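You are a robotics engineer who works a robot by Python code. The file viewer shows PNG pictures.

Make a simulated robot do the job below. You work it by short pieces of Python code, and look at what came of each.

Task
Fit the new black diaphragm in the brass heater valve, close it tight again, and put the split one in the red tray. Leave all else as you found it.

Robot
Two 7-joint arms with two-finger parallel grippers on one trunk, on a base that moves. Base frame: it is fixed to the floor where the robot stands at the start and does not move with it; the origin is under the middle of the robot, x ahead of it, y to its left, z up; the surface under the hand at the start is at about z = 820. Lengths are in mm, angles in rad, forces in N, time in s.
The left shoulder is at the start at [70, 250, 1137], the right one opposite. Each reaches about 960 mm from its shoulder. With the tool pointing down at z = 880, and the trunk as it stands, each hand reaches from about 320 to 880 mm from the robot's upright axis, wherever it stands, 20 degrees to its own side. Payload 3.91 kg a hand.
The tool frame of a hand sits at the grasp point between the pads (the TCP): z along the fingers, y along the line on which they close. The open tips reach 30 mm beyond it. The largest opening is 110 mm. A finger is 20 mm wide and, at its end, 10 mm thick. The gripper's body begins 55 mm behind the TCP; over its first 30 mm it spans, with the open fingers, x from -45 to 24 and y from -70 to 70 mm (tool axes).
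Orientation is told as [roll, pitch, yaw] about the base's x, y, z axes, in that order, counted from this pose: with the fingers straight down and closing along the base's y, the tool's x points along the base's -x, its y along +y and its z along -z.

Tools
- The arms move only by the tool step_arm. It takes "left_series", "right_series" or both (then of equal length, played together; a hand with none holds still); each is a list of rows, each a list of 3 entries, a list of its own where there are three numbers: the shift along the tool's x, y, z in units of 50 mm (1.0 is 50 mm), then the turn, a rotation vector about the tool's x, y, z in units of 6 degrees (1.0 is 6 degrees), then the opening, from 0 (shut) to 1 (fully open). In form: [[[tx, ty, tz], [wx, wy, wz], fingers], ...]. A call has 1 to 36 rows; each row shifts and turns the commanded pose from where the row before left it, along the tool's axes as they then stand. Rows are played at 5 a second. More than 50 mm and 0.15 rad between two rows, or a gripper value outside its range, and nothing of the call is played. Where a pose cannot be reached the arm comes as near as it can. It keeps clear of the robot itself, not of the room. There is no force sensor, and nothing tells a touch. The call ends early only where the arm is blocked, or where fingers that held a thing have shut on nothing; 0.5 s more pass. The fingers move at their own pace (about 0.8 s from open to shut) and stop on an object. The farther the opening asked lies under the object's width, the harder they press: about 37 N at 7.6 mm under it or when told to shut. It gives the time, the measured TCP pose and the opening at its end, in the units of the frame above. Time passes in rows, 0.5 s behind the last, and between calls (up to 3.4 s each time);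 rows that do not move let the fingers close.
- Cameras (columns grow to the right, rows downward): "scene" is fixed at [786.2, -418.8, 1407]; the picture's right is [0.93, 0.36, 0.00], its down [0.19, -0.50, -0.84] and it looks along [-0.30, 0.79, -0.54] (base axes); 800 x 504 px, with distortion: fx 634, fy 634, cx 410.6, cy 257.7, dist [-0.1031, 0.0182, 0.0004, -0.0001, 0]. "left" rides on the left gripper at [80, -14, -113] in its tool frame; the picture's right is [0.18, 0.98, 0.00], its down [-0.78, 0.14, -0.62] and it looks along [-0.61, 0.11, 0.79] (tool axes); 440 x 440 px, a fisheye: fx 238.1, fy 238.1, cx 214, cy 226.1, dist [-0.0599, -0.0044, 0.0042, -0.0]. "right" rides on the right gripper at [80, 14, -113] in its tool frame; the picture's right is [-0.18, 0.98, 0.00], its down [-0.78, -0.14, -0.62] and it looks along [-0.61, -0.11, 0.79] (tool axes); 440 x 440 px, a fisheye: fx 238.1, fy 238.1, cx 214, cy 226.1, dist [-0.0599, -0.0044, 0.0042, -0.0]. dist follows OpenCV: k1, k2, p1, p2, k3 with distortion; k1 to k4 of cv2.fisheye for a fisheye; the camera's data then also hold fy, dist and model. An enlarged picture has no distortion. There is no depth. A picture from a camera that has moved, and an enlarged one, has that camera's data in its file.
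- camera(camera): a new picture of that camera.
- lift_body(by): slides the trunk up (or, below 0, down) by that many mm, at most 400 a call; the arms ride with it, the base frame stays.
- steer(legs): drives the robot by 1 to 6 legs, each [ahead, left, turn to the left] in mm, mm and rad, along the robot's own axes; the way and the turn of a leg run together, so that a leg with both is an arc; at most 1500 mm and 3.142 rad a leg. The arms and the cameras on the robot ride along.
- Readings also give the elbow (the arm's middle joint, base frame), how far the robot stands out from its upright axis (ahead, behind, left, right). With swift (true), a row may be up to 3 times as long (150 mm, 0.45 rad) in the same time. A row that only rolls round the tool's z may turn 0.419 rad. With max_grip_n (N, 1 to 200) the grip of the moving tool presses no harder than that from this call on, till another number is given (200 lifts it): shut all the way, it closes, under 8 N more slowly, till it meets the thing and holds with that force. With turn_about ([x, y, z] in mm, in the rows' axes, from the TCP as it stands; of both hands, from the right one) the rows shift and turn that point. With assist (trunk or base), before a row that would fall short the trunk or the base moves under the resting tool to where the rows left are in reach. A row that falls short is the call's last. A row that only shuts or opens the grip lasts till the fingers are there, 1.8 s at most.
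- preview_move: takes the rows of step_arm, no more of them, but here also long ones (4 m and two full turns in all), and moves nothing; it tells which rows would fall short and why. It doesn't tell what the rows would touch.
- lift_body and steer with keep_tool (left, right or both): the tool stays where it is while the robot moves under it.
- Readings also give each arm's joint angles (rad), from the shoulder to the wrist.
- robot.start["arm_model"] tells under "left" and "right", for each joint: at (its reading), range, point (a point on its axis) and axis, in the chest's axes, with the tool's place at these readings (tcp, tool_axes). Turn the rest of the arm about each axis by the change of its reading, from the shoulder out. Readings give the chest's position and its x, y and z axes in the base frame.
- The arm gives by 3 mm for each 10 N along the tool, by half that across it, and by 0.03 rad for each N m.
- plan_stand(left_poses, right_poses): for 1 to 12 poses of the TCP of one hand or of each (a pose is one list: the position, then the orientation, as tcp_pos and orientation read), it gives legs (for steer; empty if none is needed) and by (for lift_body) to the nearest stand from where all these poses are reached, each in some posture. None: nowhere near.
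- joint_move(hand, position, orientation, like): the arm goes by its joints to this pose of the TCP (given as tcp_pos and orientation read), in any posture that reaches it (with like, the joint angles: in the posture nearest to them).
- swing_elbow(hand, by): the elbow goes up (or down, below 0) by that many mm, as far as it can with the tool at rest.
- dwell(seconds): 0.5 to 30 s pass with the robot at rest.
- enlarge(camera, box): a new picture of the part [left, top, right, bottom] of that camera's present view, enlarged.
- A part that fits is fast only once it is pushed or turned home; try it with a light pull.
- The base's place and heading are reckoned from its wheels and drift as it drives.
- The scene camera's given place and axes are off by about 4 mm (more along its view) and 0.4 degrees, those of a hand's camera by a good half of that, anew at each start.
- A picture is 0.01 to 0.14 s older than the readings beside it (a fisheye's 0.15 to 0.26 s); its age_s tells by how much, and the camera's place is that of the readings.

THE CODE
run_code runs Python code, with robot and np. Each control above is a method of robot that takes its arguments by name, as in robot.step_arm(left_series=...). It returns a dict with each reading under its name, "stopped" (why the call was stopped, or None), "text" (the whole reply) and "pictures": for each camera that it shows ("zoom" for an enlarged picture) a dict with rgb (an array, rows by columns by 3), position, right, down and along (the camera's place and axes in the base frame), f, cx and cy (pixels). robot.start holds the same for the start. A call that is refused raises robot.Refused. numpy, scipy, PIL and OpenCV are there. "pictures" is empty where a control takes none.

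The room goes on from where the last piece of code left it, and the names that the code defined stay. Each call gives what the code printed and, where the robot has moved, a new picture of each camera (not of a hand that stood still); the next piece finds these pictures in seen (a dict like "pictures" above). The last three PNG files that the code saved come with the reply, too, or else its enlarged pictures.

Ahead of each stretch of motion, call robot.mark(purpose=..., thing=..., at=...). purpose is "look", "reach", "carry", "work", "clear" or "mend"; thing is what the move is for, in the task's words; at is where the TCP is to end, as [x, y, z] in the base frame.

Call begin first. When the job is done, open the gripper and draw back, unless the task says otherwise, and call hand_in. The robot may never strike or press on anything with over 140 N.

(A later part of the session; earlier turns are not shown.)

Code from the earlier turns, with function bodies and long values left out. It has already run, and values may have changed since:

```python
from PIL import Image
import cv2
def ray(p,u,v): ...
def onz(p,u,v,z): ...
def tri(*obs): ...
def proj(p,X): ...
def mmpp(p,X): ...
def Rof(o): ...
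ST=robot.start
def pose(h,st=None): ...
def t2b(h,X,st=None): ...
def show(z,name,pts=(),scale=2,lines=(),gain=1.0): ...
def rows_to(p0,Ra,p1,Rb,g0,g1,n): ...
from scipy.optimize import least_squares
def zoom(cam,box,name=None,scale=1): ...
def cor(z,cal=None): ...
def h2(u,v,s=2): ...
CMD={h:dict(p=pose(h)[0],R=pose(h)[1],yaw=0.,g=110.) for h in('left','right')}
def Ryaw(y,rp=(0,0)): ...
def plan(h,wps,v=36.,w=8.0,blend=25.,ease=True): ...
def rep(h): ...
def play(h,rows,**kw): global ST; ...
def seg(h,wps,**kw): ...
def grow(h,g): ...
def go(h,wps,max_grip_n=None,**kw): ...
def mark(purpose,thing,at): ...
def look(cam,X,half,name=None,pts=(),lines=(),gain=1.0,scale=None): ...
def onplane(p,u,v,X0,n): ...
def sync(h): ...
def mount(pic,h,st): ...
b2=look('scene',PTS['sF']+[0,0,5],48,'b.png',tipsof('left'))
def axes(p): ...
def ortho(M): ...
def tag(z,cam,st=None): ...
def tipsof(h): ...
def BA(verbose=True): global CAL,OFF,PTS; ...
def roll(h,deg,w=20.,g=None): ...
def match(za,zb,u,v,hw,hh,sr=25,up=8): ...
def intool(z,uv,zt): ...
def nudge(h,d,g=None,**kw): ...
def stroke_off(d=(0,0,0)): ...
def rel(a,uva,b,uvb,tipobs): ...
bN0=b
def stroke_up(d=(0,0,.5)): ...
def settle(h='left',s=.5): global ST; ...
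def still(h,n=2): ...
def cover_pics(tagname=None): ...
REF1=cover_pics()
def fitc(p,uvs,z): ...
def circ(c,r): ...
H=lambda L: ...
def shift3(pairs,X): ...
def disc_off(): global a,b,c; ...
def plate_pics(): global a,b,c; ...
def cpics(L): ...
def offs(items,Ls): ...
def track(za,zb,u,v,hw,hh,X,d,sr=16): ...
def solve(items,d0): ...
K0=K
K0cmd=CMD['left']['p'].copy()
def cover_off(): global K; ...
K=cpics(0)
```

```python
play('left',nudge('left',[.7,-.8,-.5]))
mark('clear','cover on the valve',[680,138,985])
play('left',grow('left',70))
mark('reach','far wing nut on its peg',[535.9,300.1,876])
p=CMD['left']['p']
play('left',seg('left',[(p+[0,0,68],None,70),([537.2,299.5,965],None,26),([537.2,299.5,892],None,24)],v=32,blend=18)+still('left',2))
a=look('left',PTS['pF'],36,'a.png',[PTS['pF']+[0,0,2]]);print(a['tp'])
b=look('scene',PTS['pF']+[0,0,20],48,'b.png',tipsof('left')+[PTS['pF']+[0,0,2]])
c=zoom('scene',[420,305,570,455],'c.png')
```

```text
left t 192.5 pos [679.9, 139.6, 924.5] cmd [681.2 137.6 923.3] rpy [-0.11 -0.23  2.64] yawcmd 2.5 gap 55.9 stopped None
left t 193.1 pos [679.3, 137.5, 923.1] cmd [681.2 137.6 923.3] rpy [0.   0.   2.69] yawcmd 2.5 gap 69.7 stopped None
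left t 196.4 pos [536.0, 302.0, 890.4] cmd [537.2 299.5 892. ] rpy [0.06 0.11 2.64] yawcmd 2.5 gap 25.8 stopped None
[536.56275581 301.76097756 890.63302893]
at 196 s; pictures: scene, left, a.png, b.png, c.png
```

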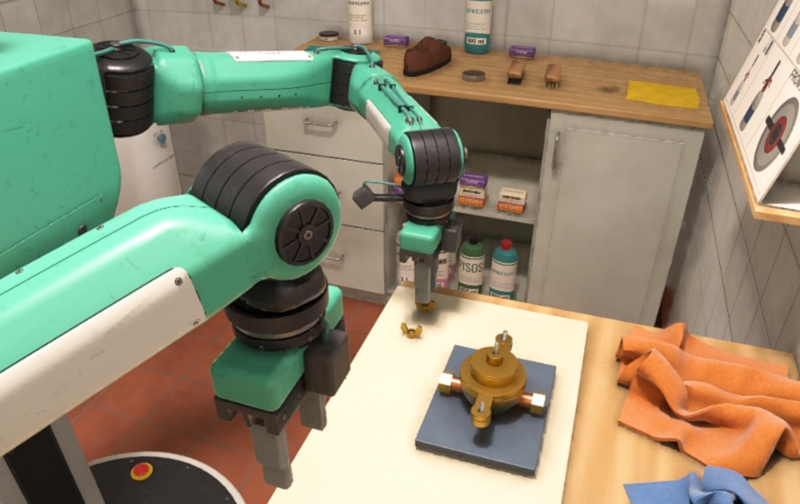

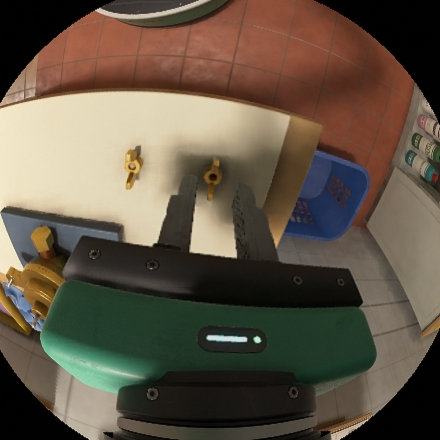

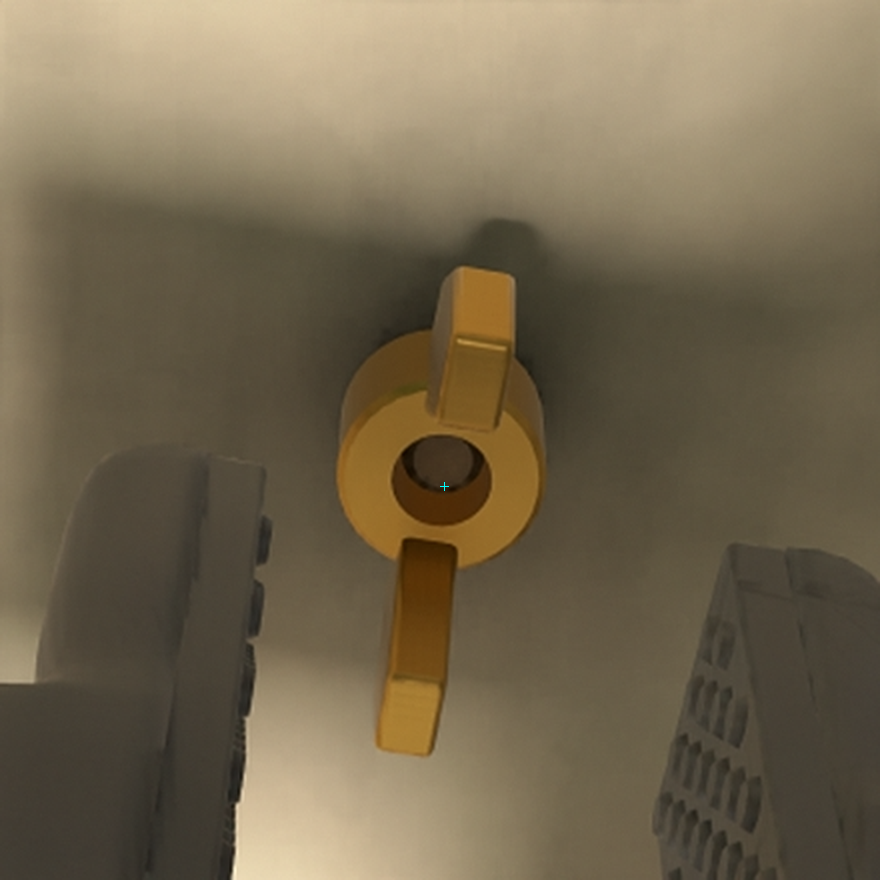

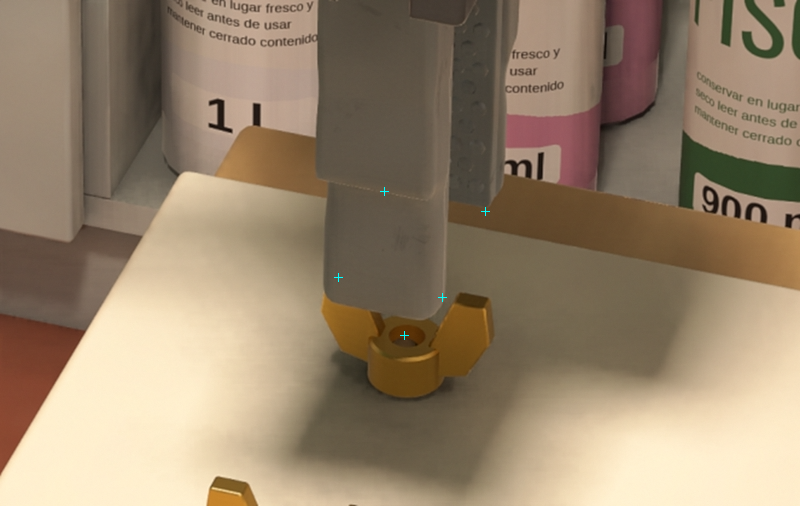

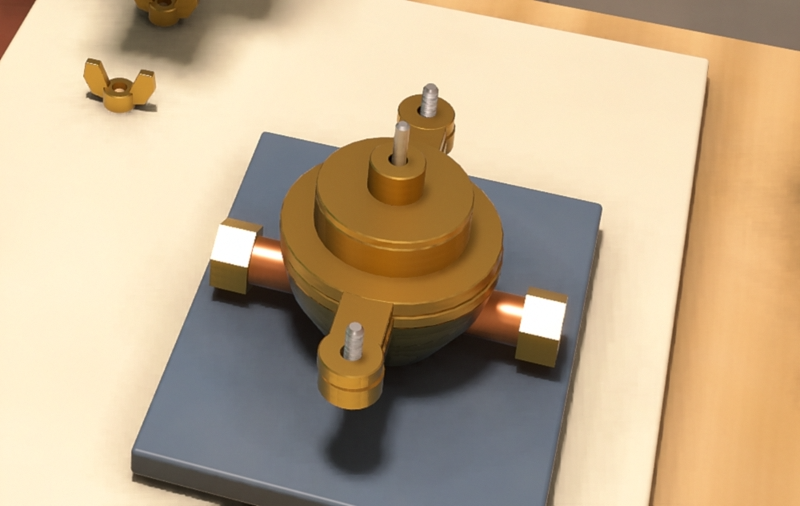

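```python
play('left',nudge('left',[-.8,-1.5,-14.6],14,v=10)+grow('left',0))
a=look('left',PTS['pF'],36);print(a['tp']);assert 2<ST['left_finger_gap']<5
mark('carry','far wing nut onto its stud',[677.2,204.2,940.5])
p=CMD['left']['p']
rows=nudge('left',[0,0,10],v=10)+seg('left',[(p+[0,0,90],15,None),([678.2,203.4,985],118.5,None),([678.2,203.4,963],118.5,None)],v=32,blend=16)+nudge('left',[0,0,-9.5],v=7)
play('left',rows+still('left',2))
def npics(S):
    global a,b,c
    a=look('left',S,40,'a.png',[S],lines=[circ(S-[0,0,13],11)]);print(a['tp'])
    b=look('scene',S+[0,0,5],48,'b.png',[S],lines=[[S+[0,0,-13],S+[0,0,25]]])
    c=look('right',S,16,'c.png',[S],lines=[[S+[0,0,-13],S+[0,0,25]]])
npics(PTS['sF'])
```

```text
left t 197.8 pos [535.4, 298.6, 877.3] cmd [536.4 298.  877.4] rpy [ 0.11 -0.17  2.41] yawcmd 2.5 gap 3.1 stopped None
[535.33629833 298.83790162 877.16332782]
left t 203.3 pos [676.6, 204.8, 954.8] cmd [678.2 203.4 953.5] rpy [  0.06  -0.11 118.72] yawcmd 118.5 gap 3.1 stopped None
[677.04721882 204.29777043 954.12448321]
at 203 s; pictures: scene, left, a.png, b.png, c.png
```

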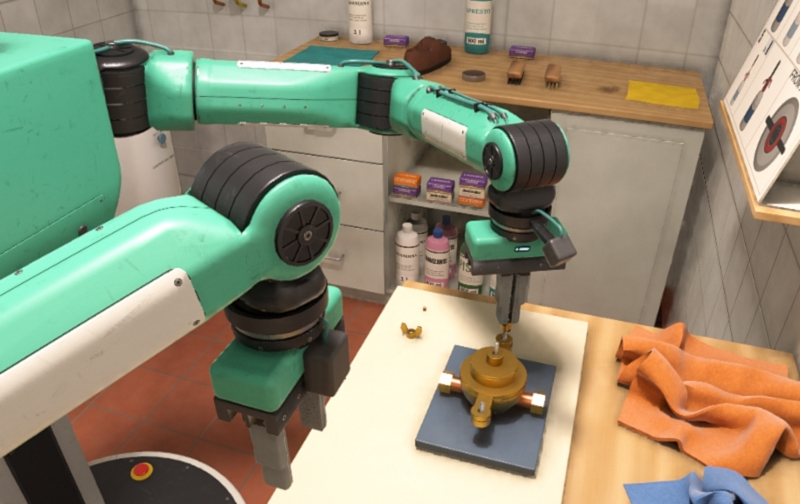

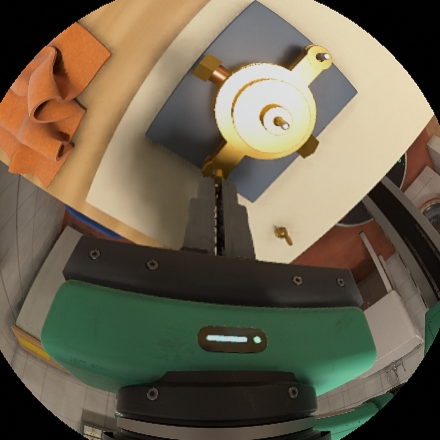

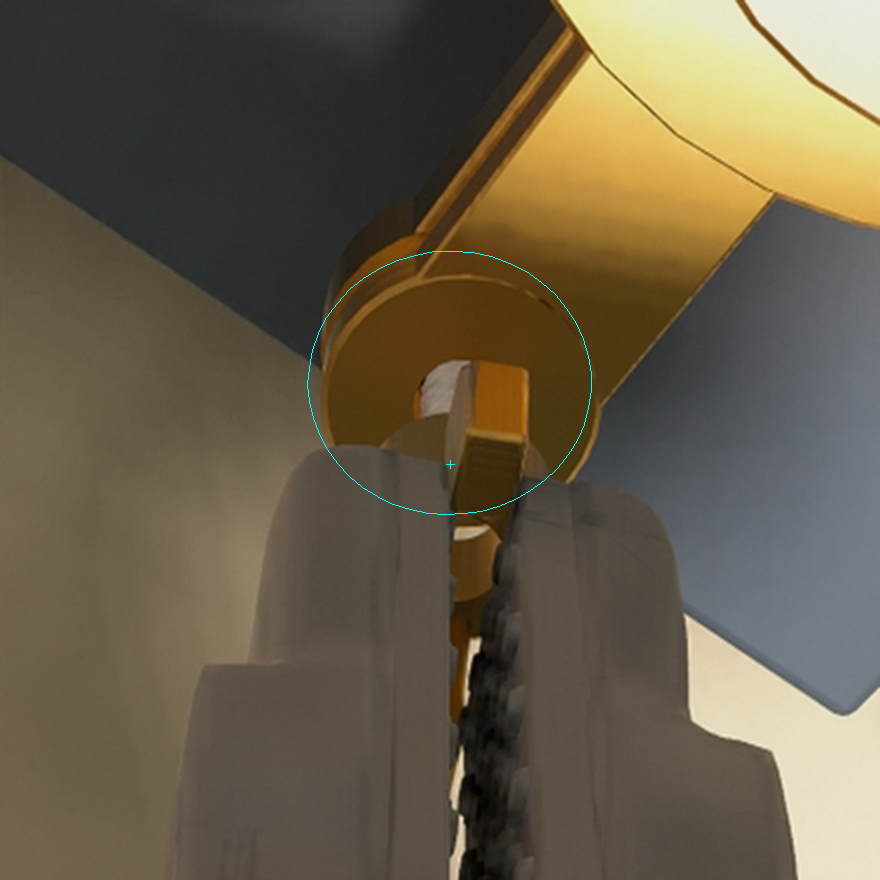

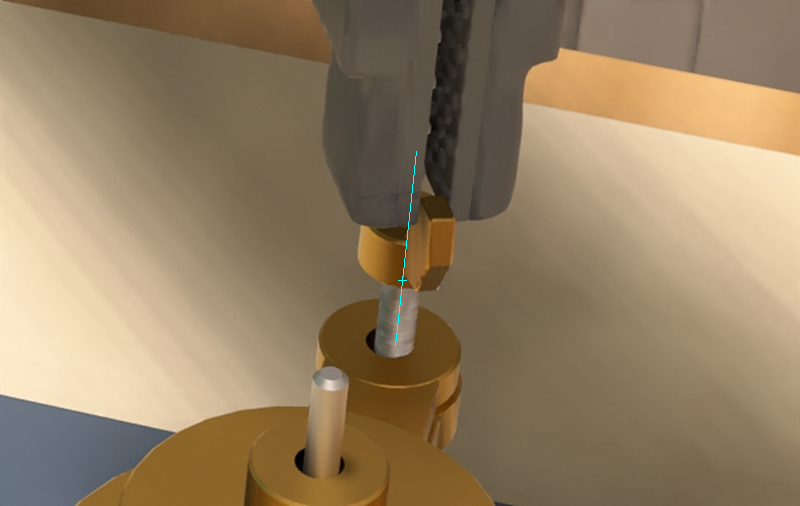

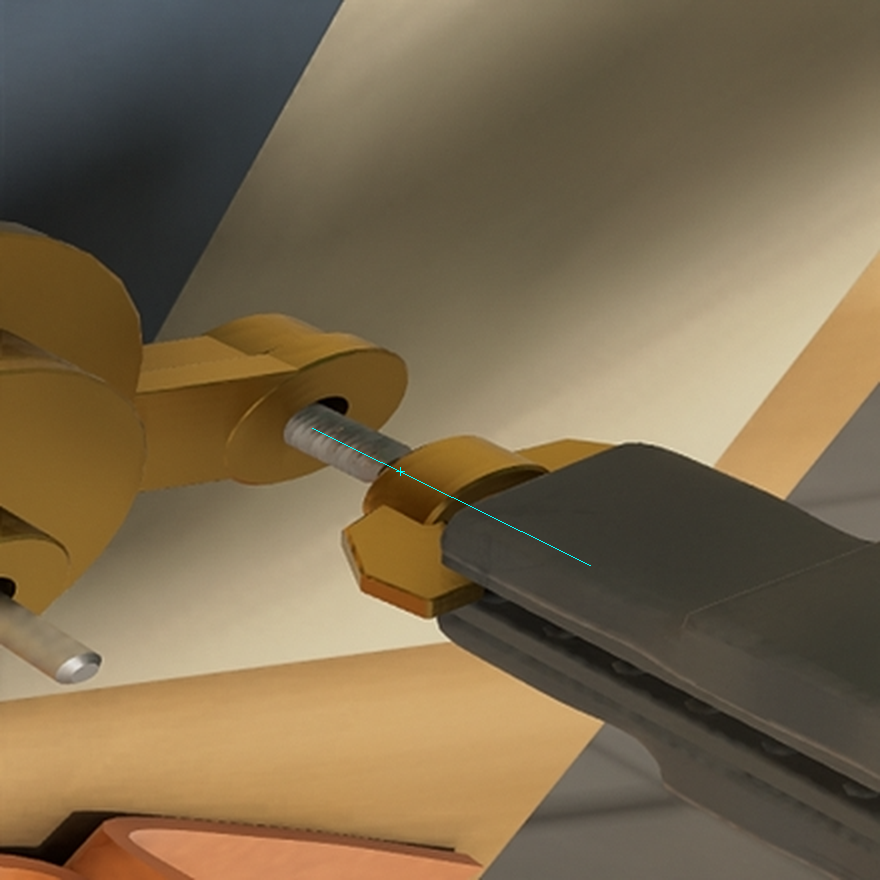

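```python
bp=b
play('left',nudge('left',[0,-.5,-8],v=4.5))
b=look('scene',PTS['sF']+[0,0,5],48,'b.png');m=match(bp,b,436,240,24,45,50,3);print(m)
assert m[1]>30
play('left',nudge('left',[0,0,-6.3],v=4.5)+still('left',1))
npics(PTS['sF']);print(match(bp,b,436,240,24,45,85,3))
```

```text
left t 204.5 pos [677.9, 203.9, 946.1] cmd [678.2 202.9 945.5] rpy [ -0.06  -0.11 118.72] yawcmd 118.5 gap 3.1 stopped None
(-9.0, 45.0, 0.95)
left t 205.6 pos [677.5, 204.6, 941.3] cmd [678.2 202.9 939.2] rpy [  0.    -0.06 118.66] yawcmd 118.5 gap 3.1 stopped None
[677.0472244  204.30097835 941.18101375]
(-8.67, 65.67, 0.87)
at 206 s; pictures: scene, left, a.png, b.png, c.png
```

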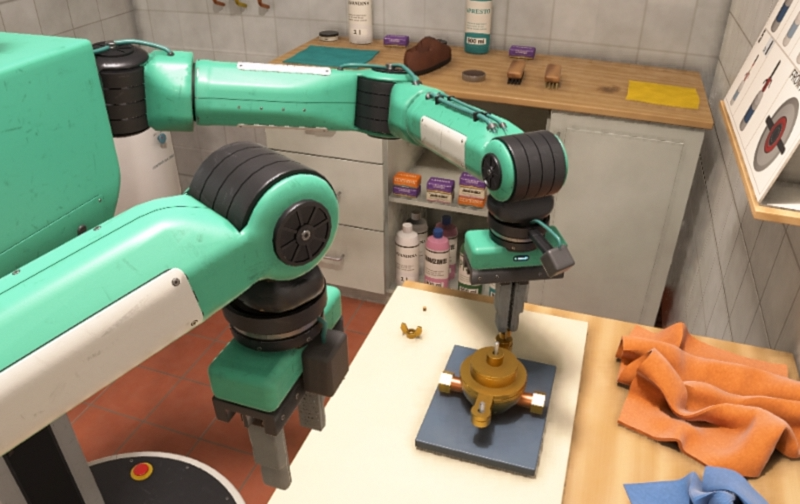

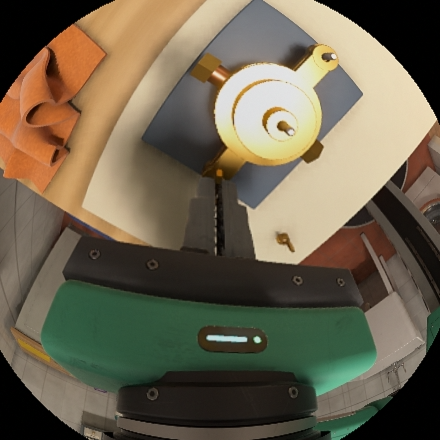

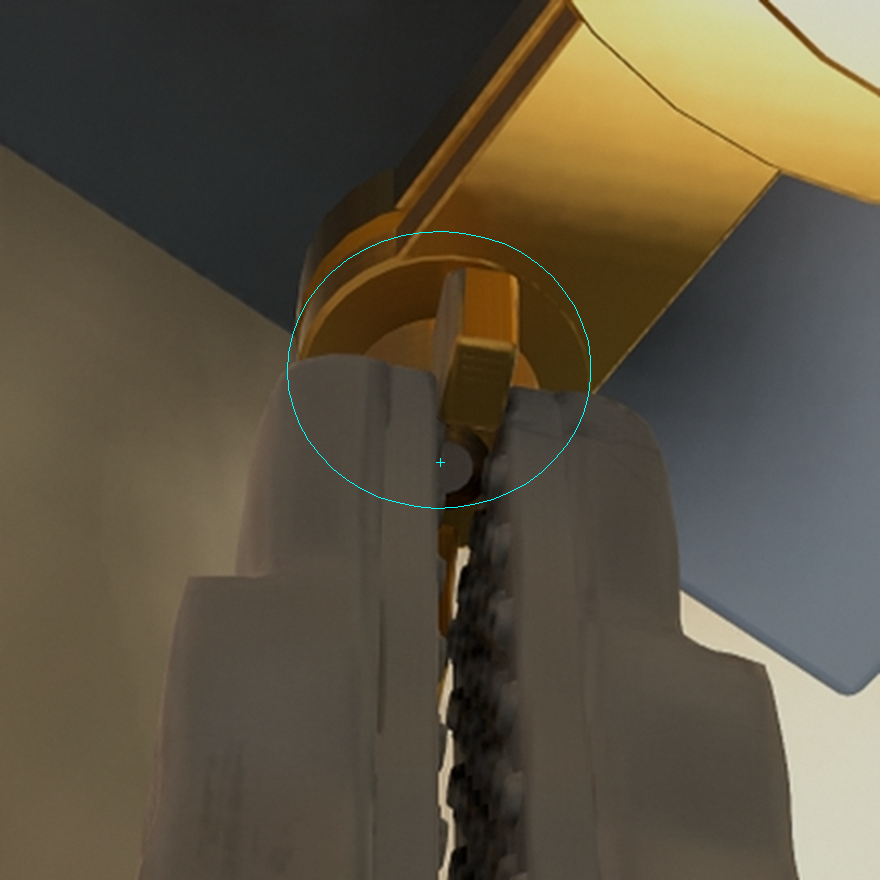

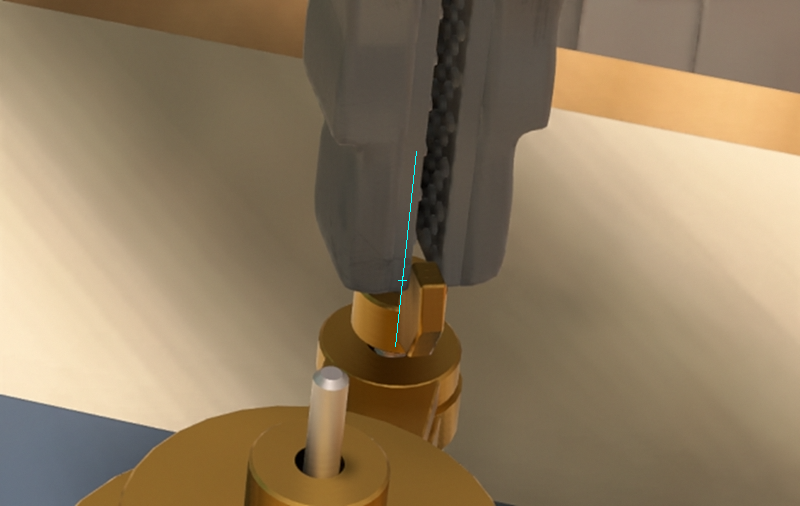

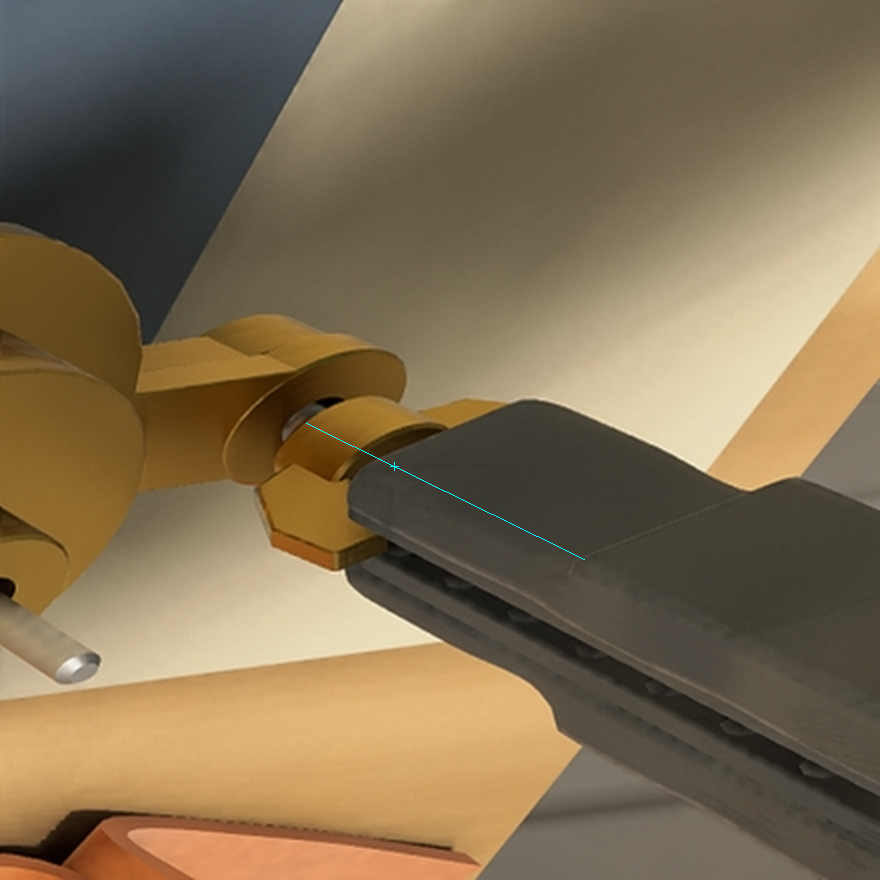

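```python
mark('work','far wing nut, screwed down',[677.2,204.2,937])
play('left',roll('left',-296,w=20)+still('left',1));leftF=1170
npics(PTS['sF'])
```

```text
left t 209.4 pos [677.5, 204.6, 940.6] cmd [678.2 202.9 939.2] rpy [   0.06   -0.06 -177.33] yawcmd -177.5 gap 3.1 stopped None
[677.41457004 204.58428551 940.53874301]
at 209 s; pictures: scene, left, a.png, b.png, c.png
```

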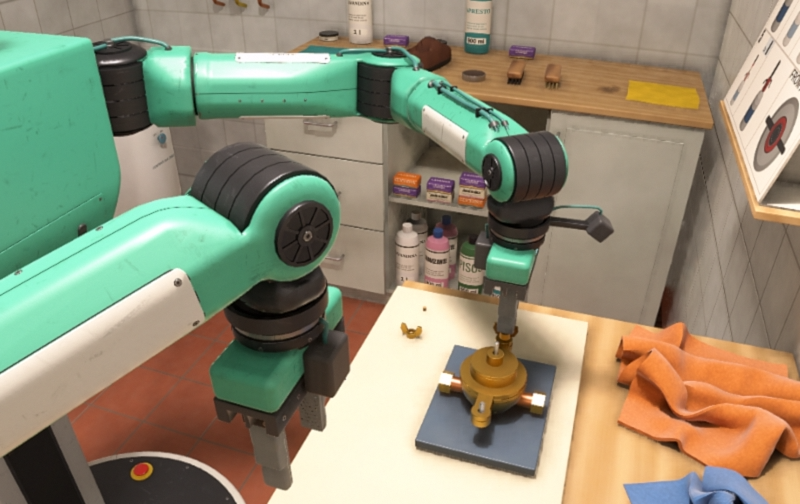

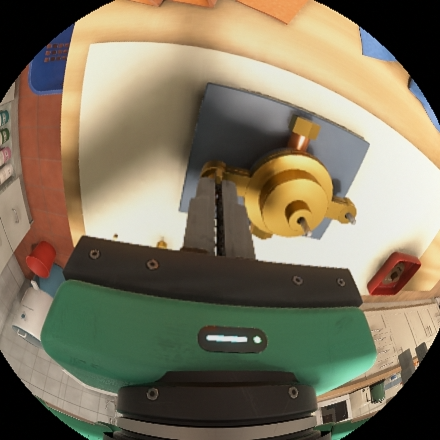

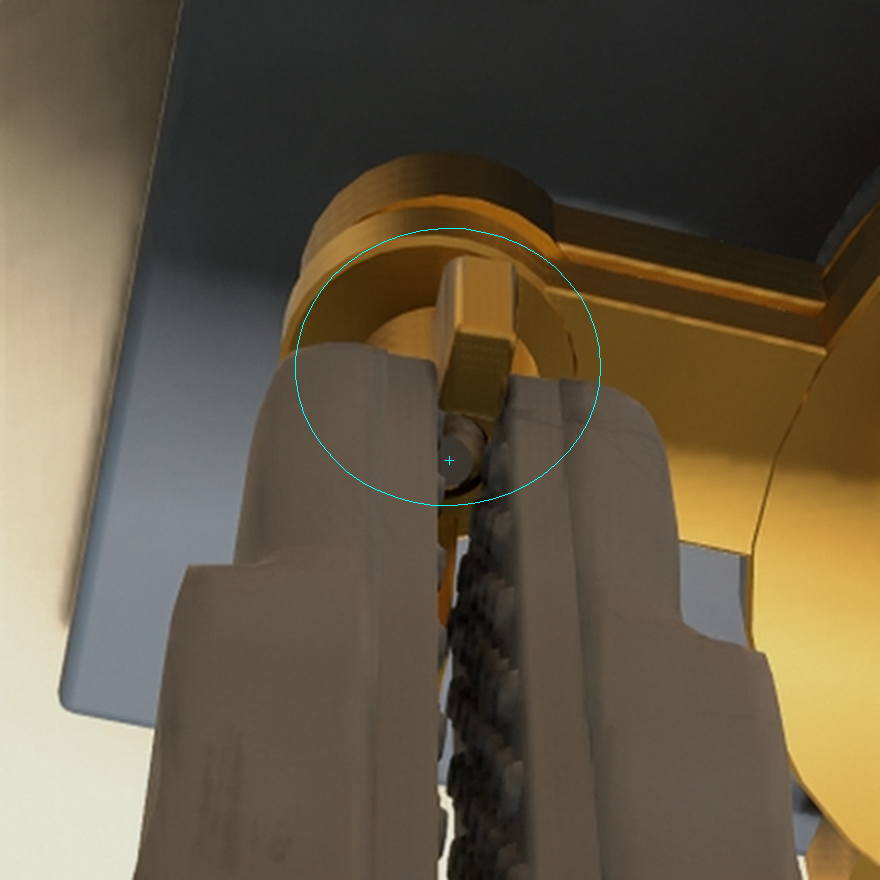

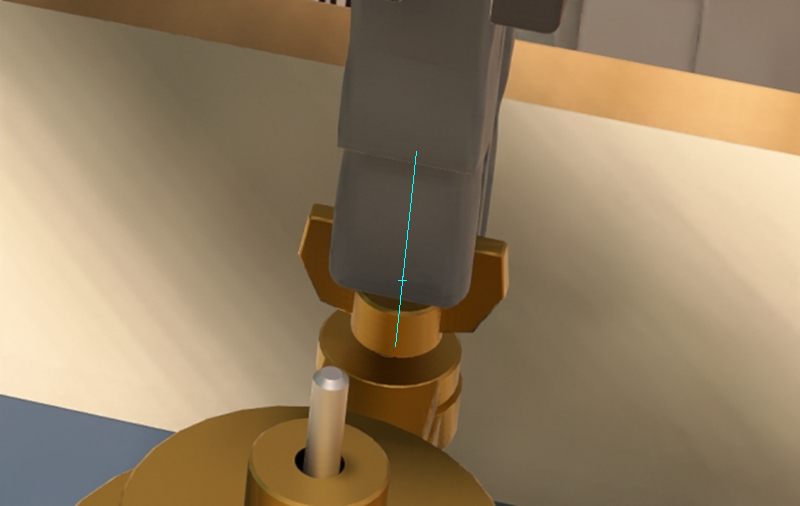

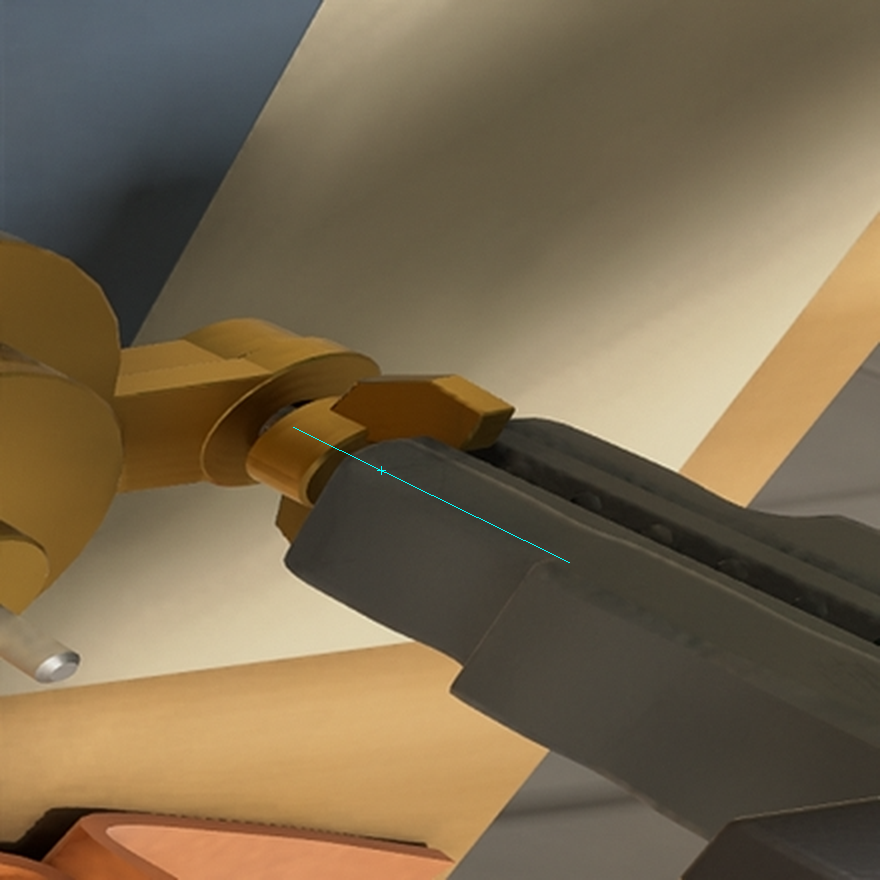

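```python
def stroke_dn(d=(0,0,-.5),deg=180):
    play('left',grow('left',41)+roll('left',180,w=23.5)+nudge('left',d,24)+grow('left',0)+roll('left',-deg,w=23.5))
def yawerr(): return (np.degrees(ST['left_orientation'][2])-CMD['left']['yaw']+180)%360-180
bF1=b
for i in range(5):
    bp=b
    stroke_dn((0,0,0) if i==0 else (0,0,-.5));leftF-=180
    a=look('left',PTS['sF'],40,'a.png');print(a['tp'])
    b=look('scene',PTS['sF']+[0,0,5],48,'b.png');m=match(bp,b,396,int(350+2.6*i),36,12,10);print(leftF,m,match(bF1,b,330,385,22,22),round(yawerr(),2))
    if not(1<m[1]<4.5) or m[2]<.8 or np.linalg.norm(a['tp'][:2]-[677.2,204.2])>2.8 or abs(yawerr())>1.5: break
```

```text
left t 215.5 pos [678.3, 204.4, 937.7] cmd [678.2 202.9 939.2] rpy [   0.     -0.17 -177.45] yawcmd -177.5 gap 3.1 stopped None
[677.94185483 204.48137176 937.85975573]
990 (-0.12, 2.38, 0.99) (0.0, 0.0, 1.0) 0.05
left t 221.8 pos [678.8, 204.4, 938.0] cmd [678.2 202.9 938.7] rpy [   0.06    0.06 -177.5 ] yawcmd -177.5 gap 3.1 stopped None
[678.14539784 204.58188269 938.59661148]
810 (-0.38, 2.5, 0.98) (0.12, 0.0, 1.0) -0.0
left t 227.8 pos [677.8, 203.9, 937.5] cmd [678.2 202.9 938.2] rpy [   0.06    0.17 -177.45] yawcmd -177.5 gap 3.1 stopped None
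[678.2971905  204.59607479 937.86614929]
630 (-0.12, 2.5, 0.99) (0.12, 0.0, 1.0) 0.05
left t 234.0 pos [678.6, 204.4, 937.1] cmd [678.2 202.9 937.7] rpy [  -0.06    0.   -177.5 ] yawcmd -177.5 gap 3.1 stopped None
[678.46735424 204.66806761 937.36558708]
450 (-0.25, 2.38, 0.99) (0.12, 0.0, 1.0) -0.0
left t 240.6 pos [676.9, 203.7, 936.6] cmd [678.2 202.9 937.2] rpy [  -0.06    0.11 -177.39] yawcmd -177.5 gap 3.1 stopped None
[677.42704535 204.25238008 935.93405922]
270 (-0.12, 2.38, 0.98) (0.12, 0.0, 1.0) 0.11
at 241 s; pictures: scene, left, a.png, b.png
```

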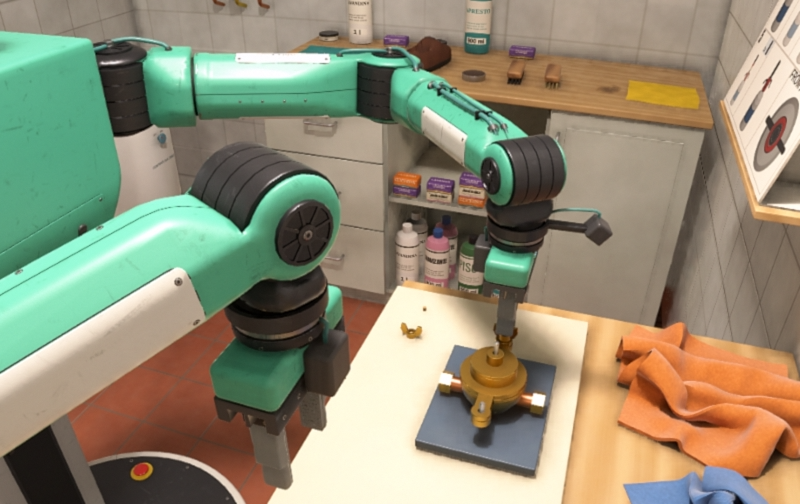

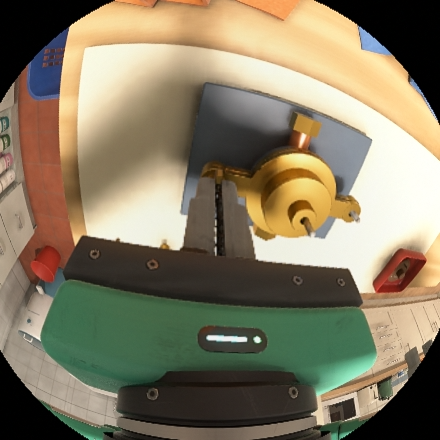

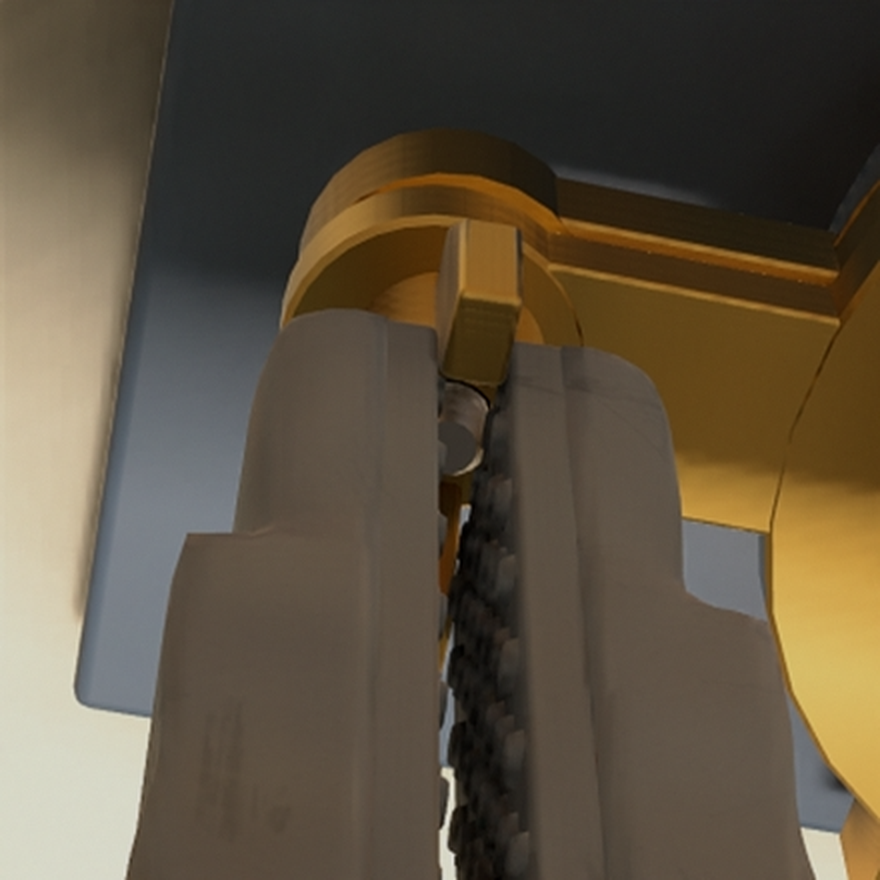

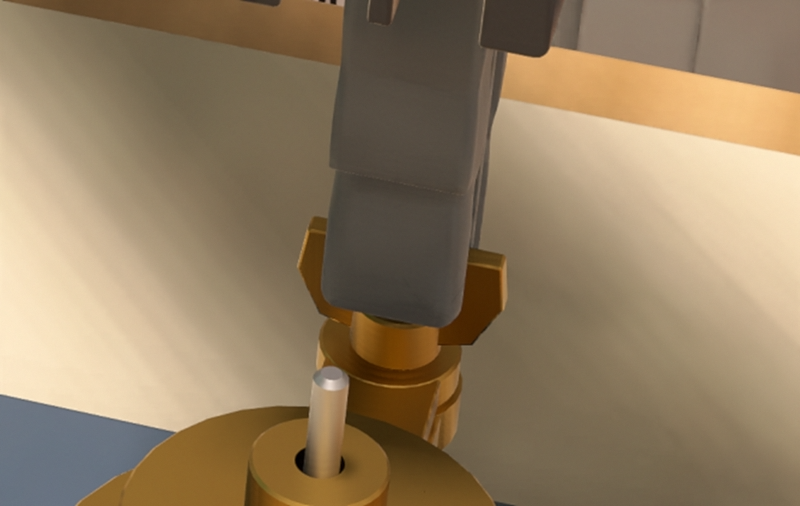

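```python
bp=b
stroke_dn((-.3,0,0),deg=120);print(yawerr())
if ST['left_finger_gap']<3.8 and abs(yawerr())<.8:
    play('left',roll('left',-60,w=15));print(yawerr())
a=look('left',PTS['sF'],40,'a.png');print(a['tp'])
b=look('scene',PTS['sF']+[0,0,5],48,'b.png');print(match(bp,b,396,362,36,12,10),match(bF1,b,330,385,22,22))
```

```text
left t 246.2 pos [677.8, 205.3, 935.9] cmd [677.9 202.9 937.2] rpy [  -0.06   -0.23 -117.63] yawcmd -117.5 gap 3.1 stopped None
-0.1282353403580032
left t 247.7 pos [678.0, 204.9, 935.8] cmd [677.9 202.9 937.2] rpy [  -0.06   -0.06 -177.45] yawcmd -177.5 gap 3.1 stopped None
0.05497084798403762
[678.39453723 204.70199829 936.08415376]
(-0.12, 2.38, 0.94) (0.12, 0.12, 1.0)
at 248 s; pictures: scene, a.png, b.png
```

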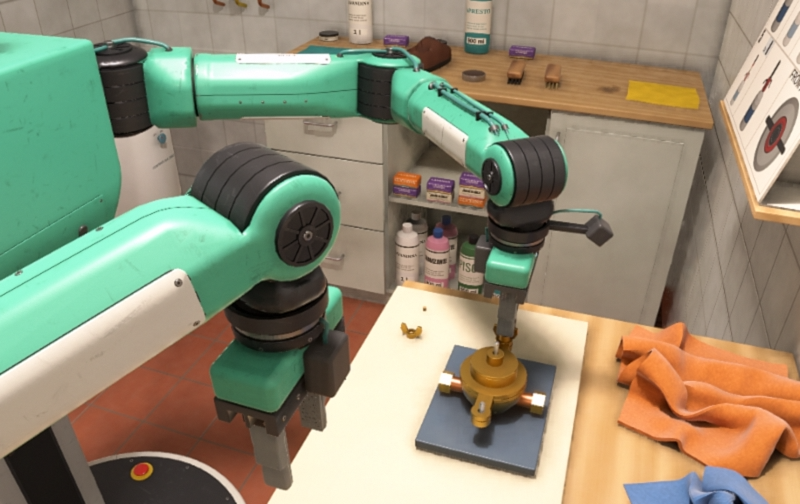

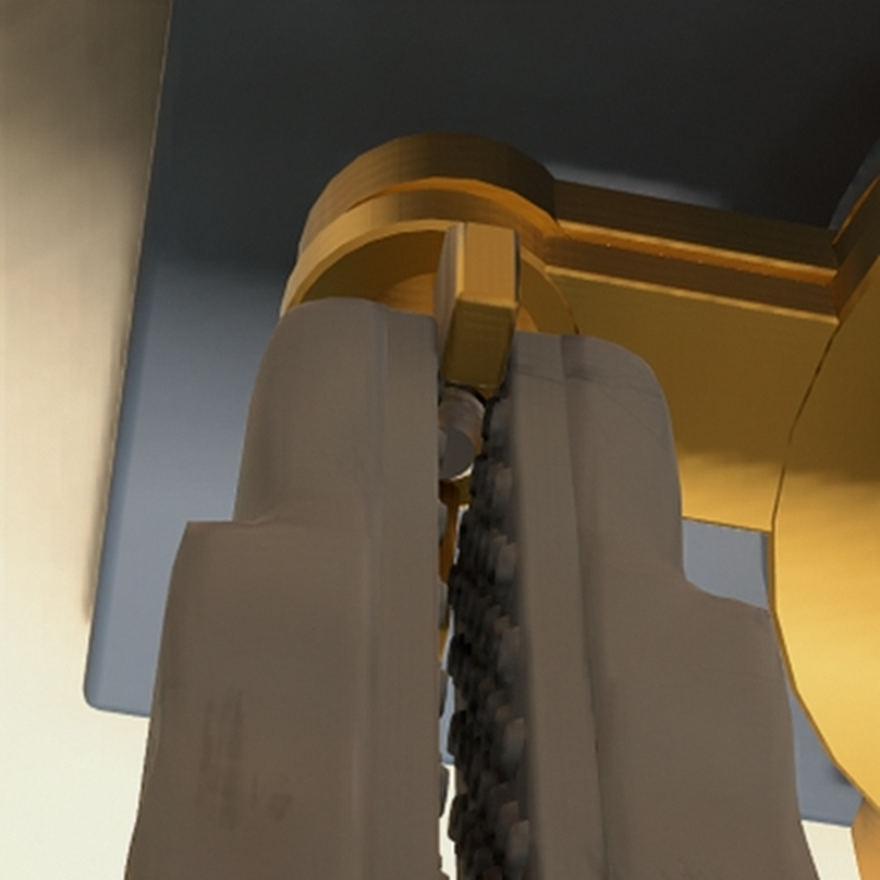

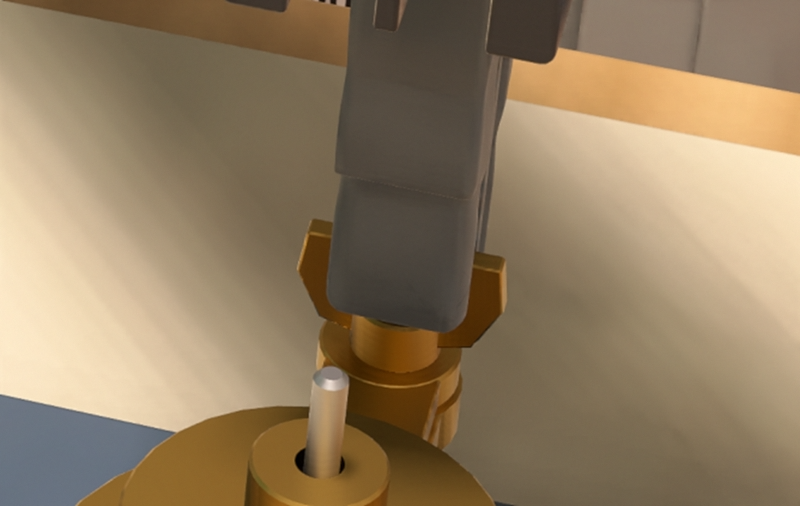

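```python
stroke_dn((-.4,-.3,.3),deg=75);print(yawerr());g0=3.1
for i in range(8):
    b=look('scene',PTS['sF']+[0,0,5],48,'b.png');m=match(bF1,b,330,385,22,22);print(m,round(yawerr(),2))
    if ST['left_finger_gap']>g0+1.0 or abs(yawerr())>.9 or abs(m[0])>3: break
    play('left',roll('left',-15,w=15))
a=look('left',PTS['sF'],40,'a.png');print(a['tp'])
b=look('scene',PTS['sF']+[0,0,5],48,'b.png')
```

```text
left t 253.1 pos [677.1, 204.0, 938.0] cmd [677.5 202.6 937.5] rpy [  0.11  -0.06 -72.25] yawcmd -72.5 gap 3.1 stopped None
0.25002203400319445
(0.0, 0.12, 1.0) 0.25
left t 254.1 pos [677.2, 204.1, 937.9] cmd [677.5 202.6 937.5] rpy [  0.17  -0.11 -86.75] yawcmd -87.5 gap 3.1 stopped None
(0.0, 0.0, 0.99) 0.75
left t 255.2 pos [677.2, 204.1, 937.9] cmd [677.5 202.6 937.5] rpy [   0.06   -0.06 -101.36] yawcmd -102.5 gap 2.9 stopped None
(0.12, 0.0, 0.97) 1.14
[677.00550186 204.60260525 937.84419619]
at 255 s; pictures: scene, left, a.png, b.png
```

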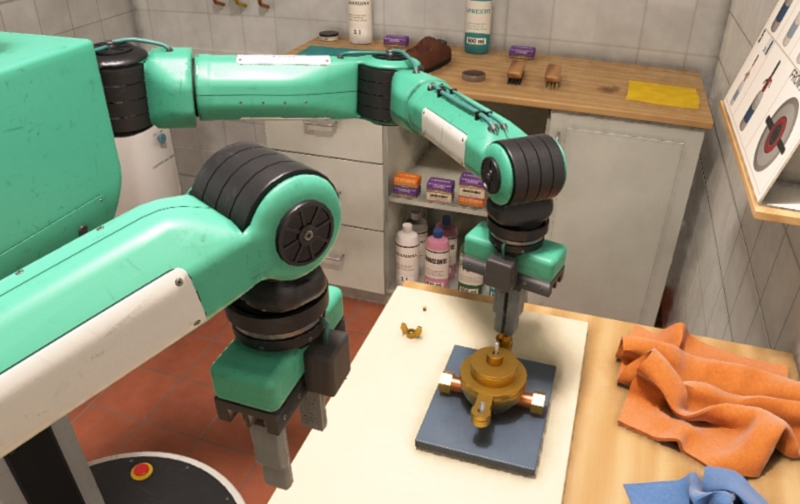

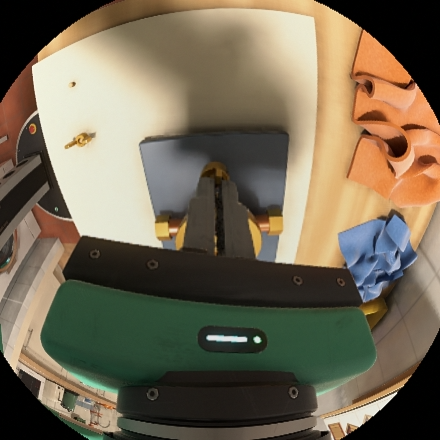

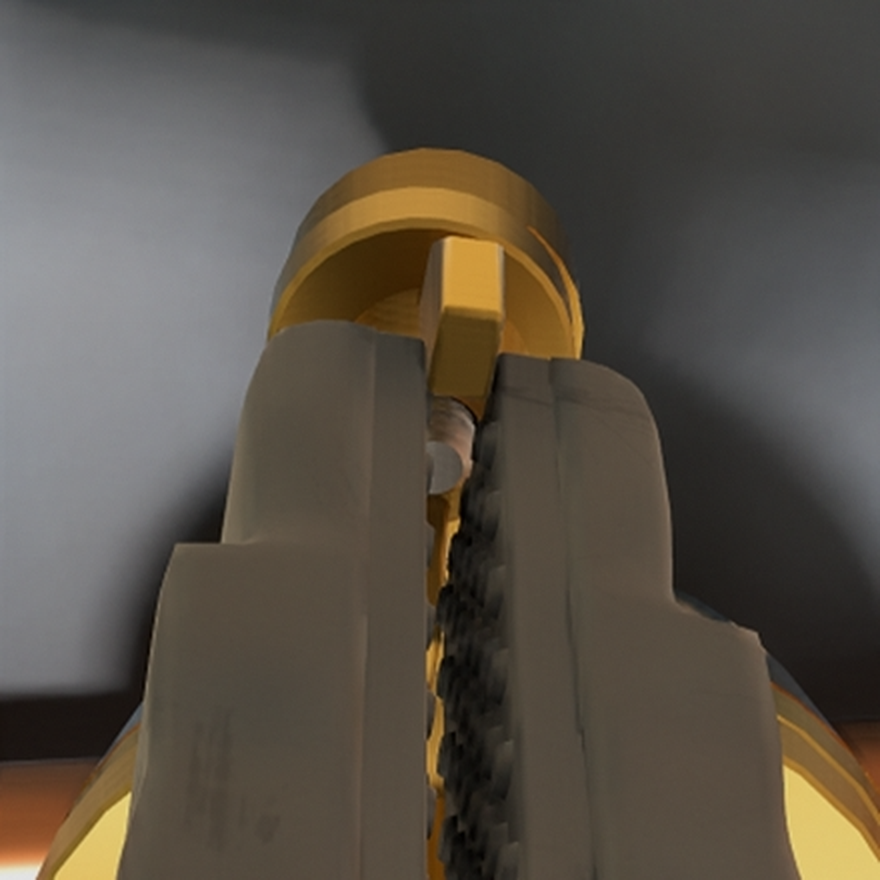

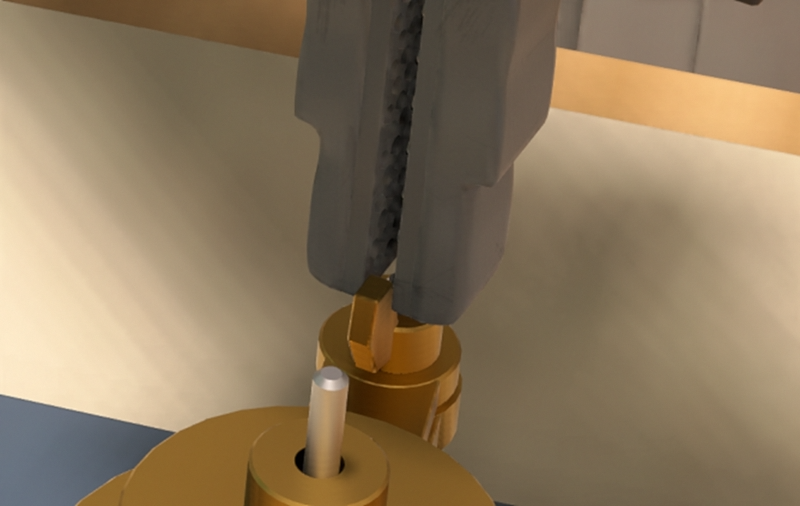

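```python
mark('clear','far wing nut, tight',[677,204,980])
play('left',grow('left',24))
mark('reach','near wing nut on its peg',[538.8,235.3,876])
p=CMD['left']['p']
play('left',seg('left',[(p+[0,0,22],None,None),(p+[-20,5,45],-85,None),([539.8,233.8,960],2.5,None),([539.8,233.8,892],2.5,None)],v=32,blend=16)+still('left',2))
a=look('left',PTS['pN'],36,'a.png',[PTS['pN']+[0,0,2]]);print(a['tp'])
b=look('scene',PTS['pN']+[0,0,20],48,'b.png',tipsof('left')+[PTS['pN']+[0,0,2]])
c=look('scene',[677.1,204.7,910.4],48);d=look('scene',[683,72,911],48)
Image.fromarray(np.vstack([np.hstack([b2['rgb'],c['rgb']]),np.hstack([bN0['rgb'],d['rgb']])])).save('c.png')
```

```text
left t 255.8 pos [675.4, 202.6, 938.2] cmd [677.5 202.6 937.5] rpy [   0.11   -0.11 -102.44] yawcmd -102.5 gap 24.2 stopped None
left t 260.0 pos [540.1, 234.6, 892.0] cmd [539.8 233.8 892. ] rpy [ 0.06 -0.11  2.64] yawcmd 2.5 gap 24.2 stopped None
[540.62006381 233.81409413 892.42085213]
at 260 s; pictures: scene, left, a.png, b.png, c.png
```

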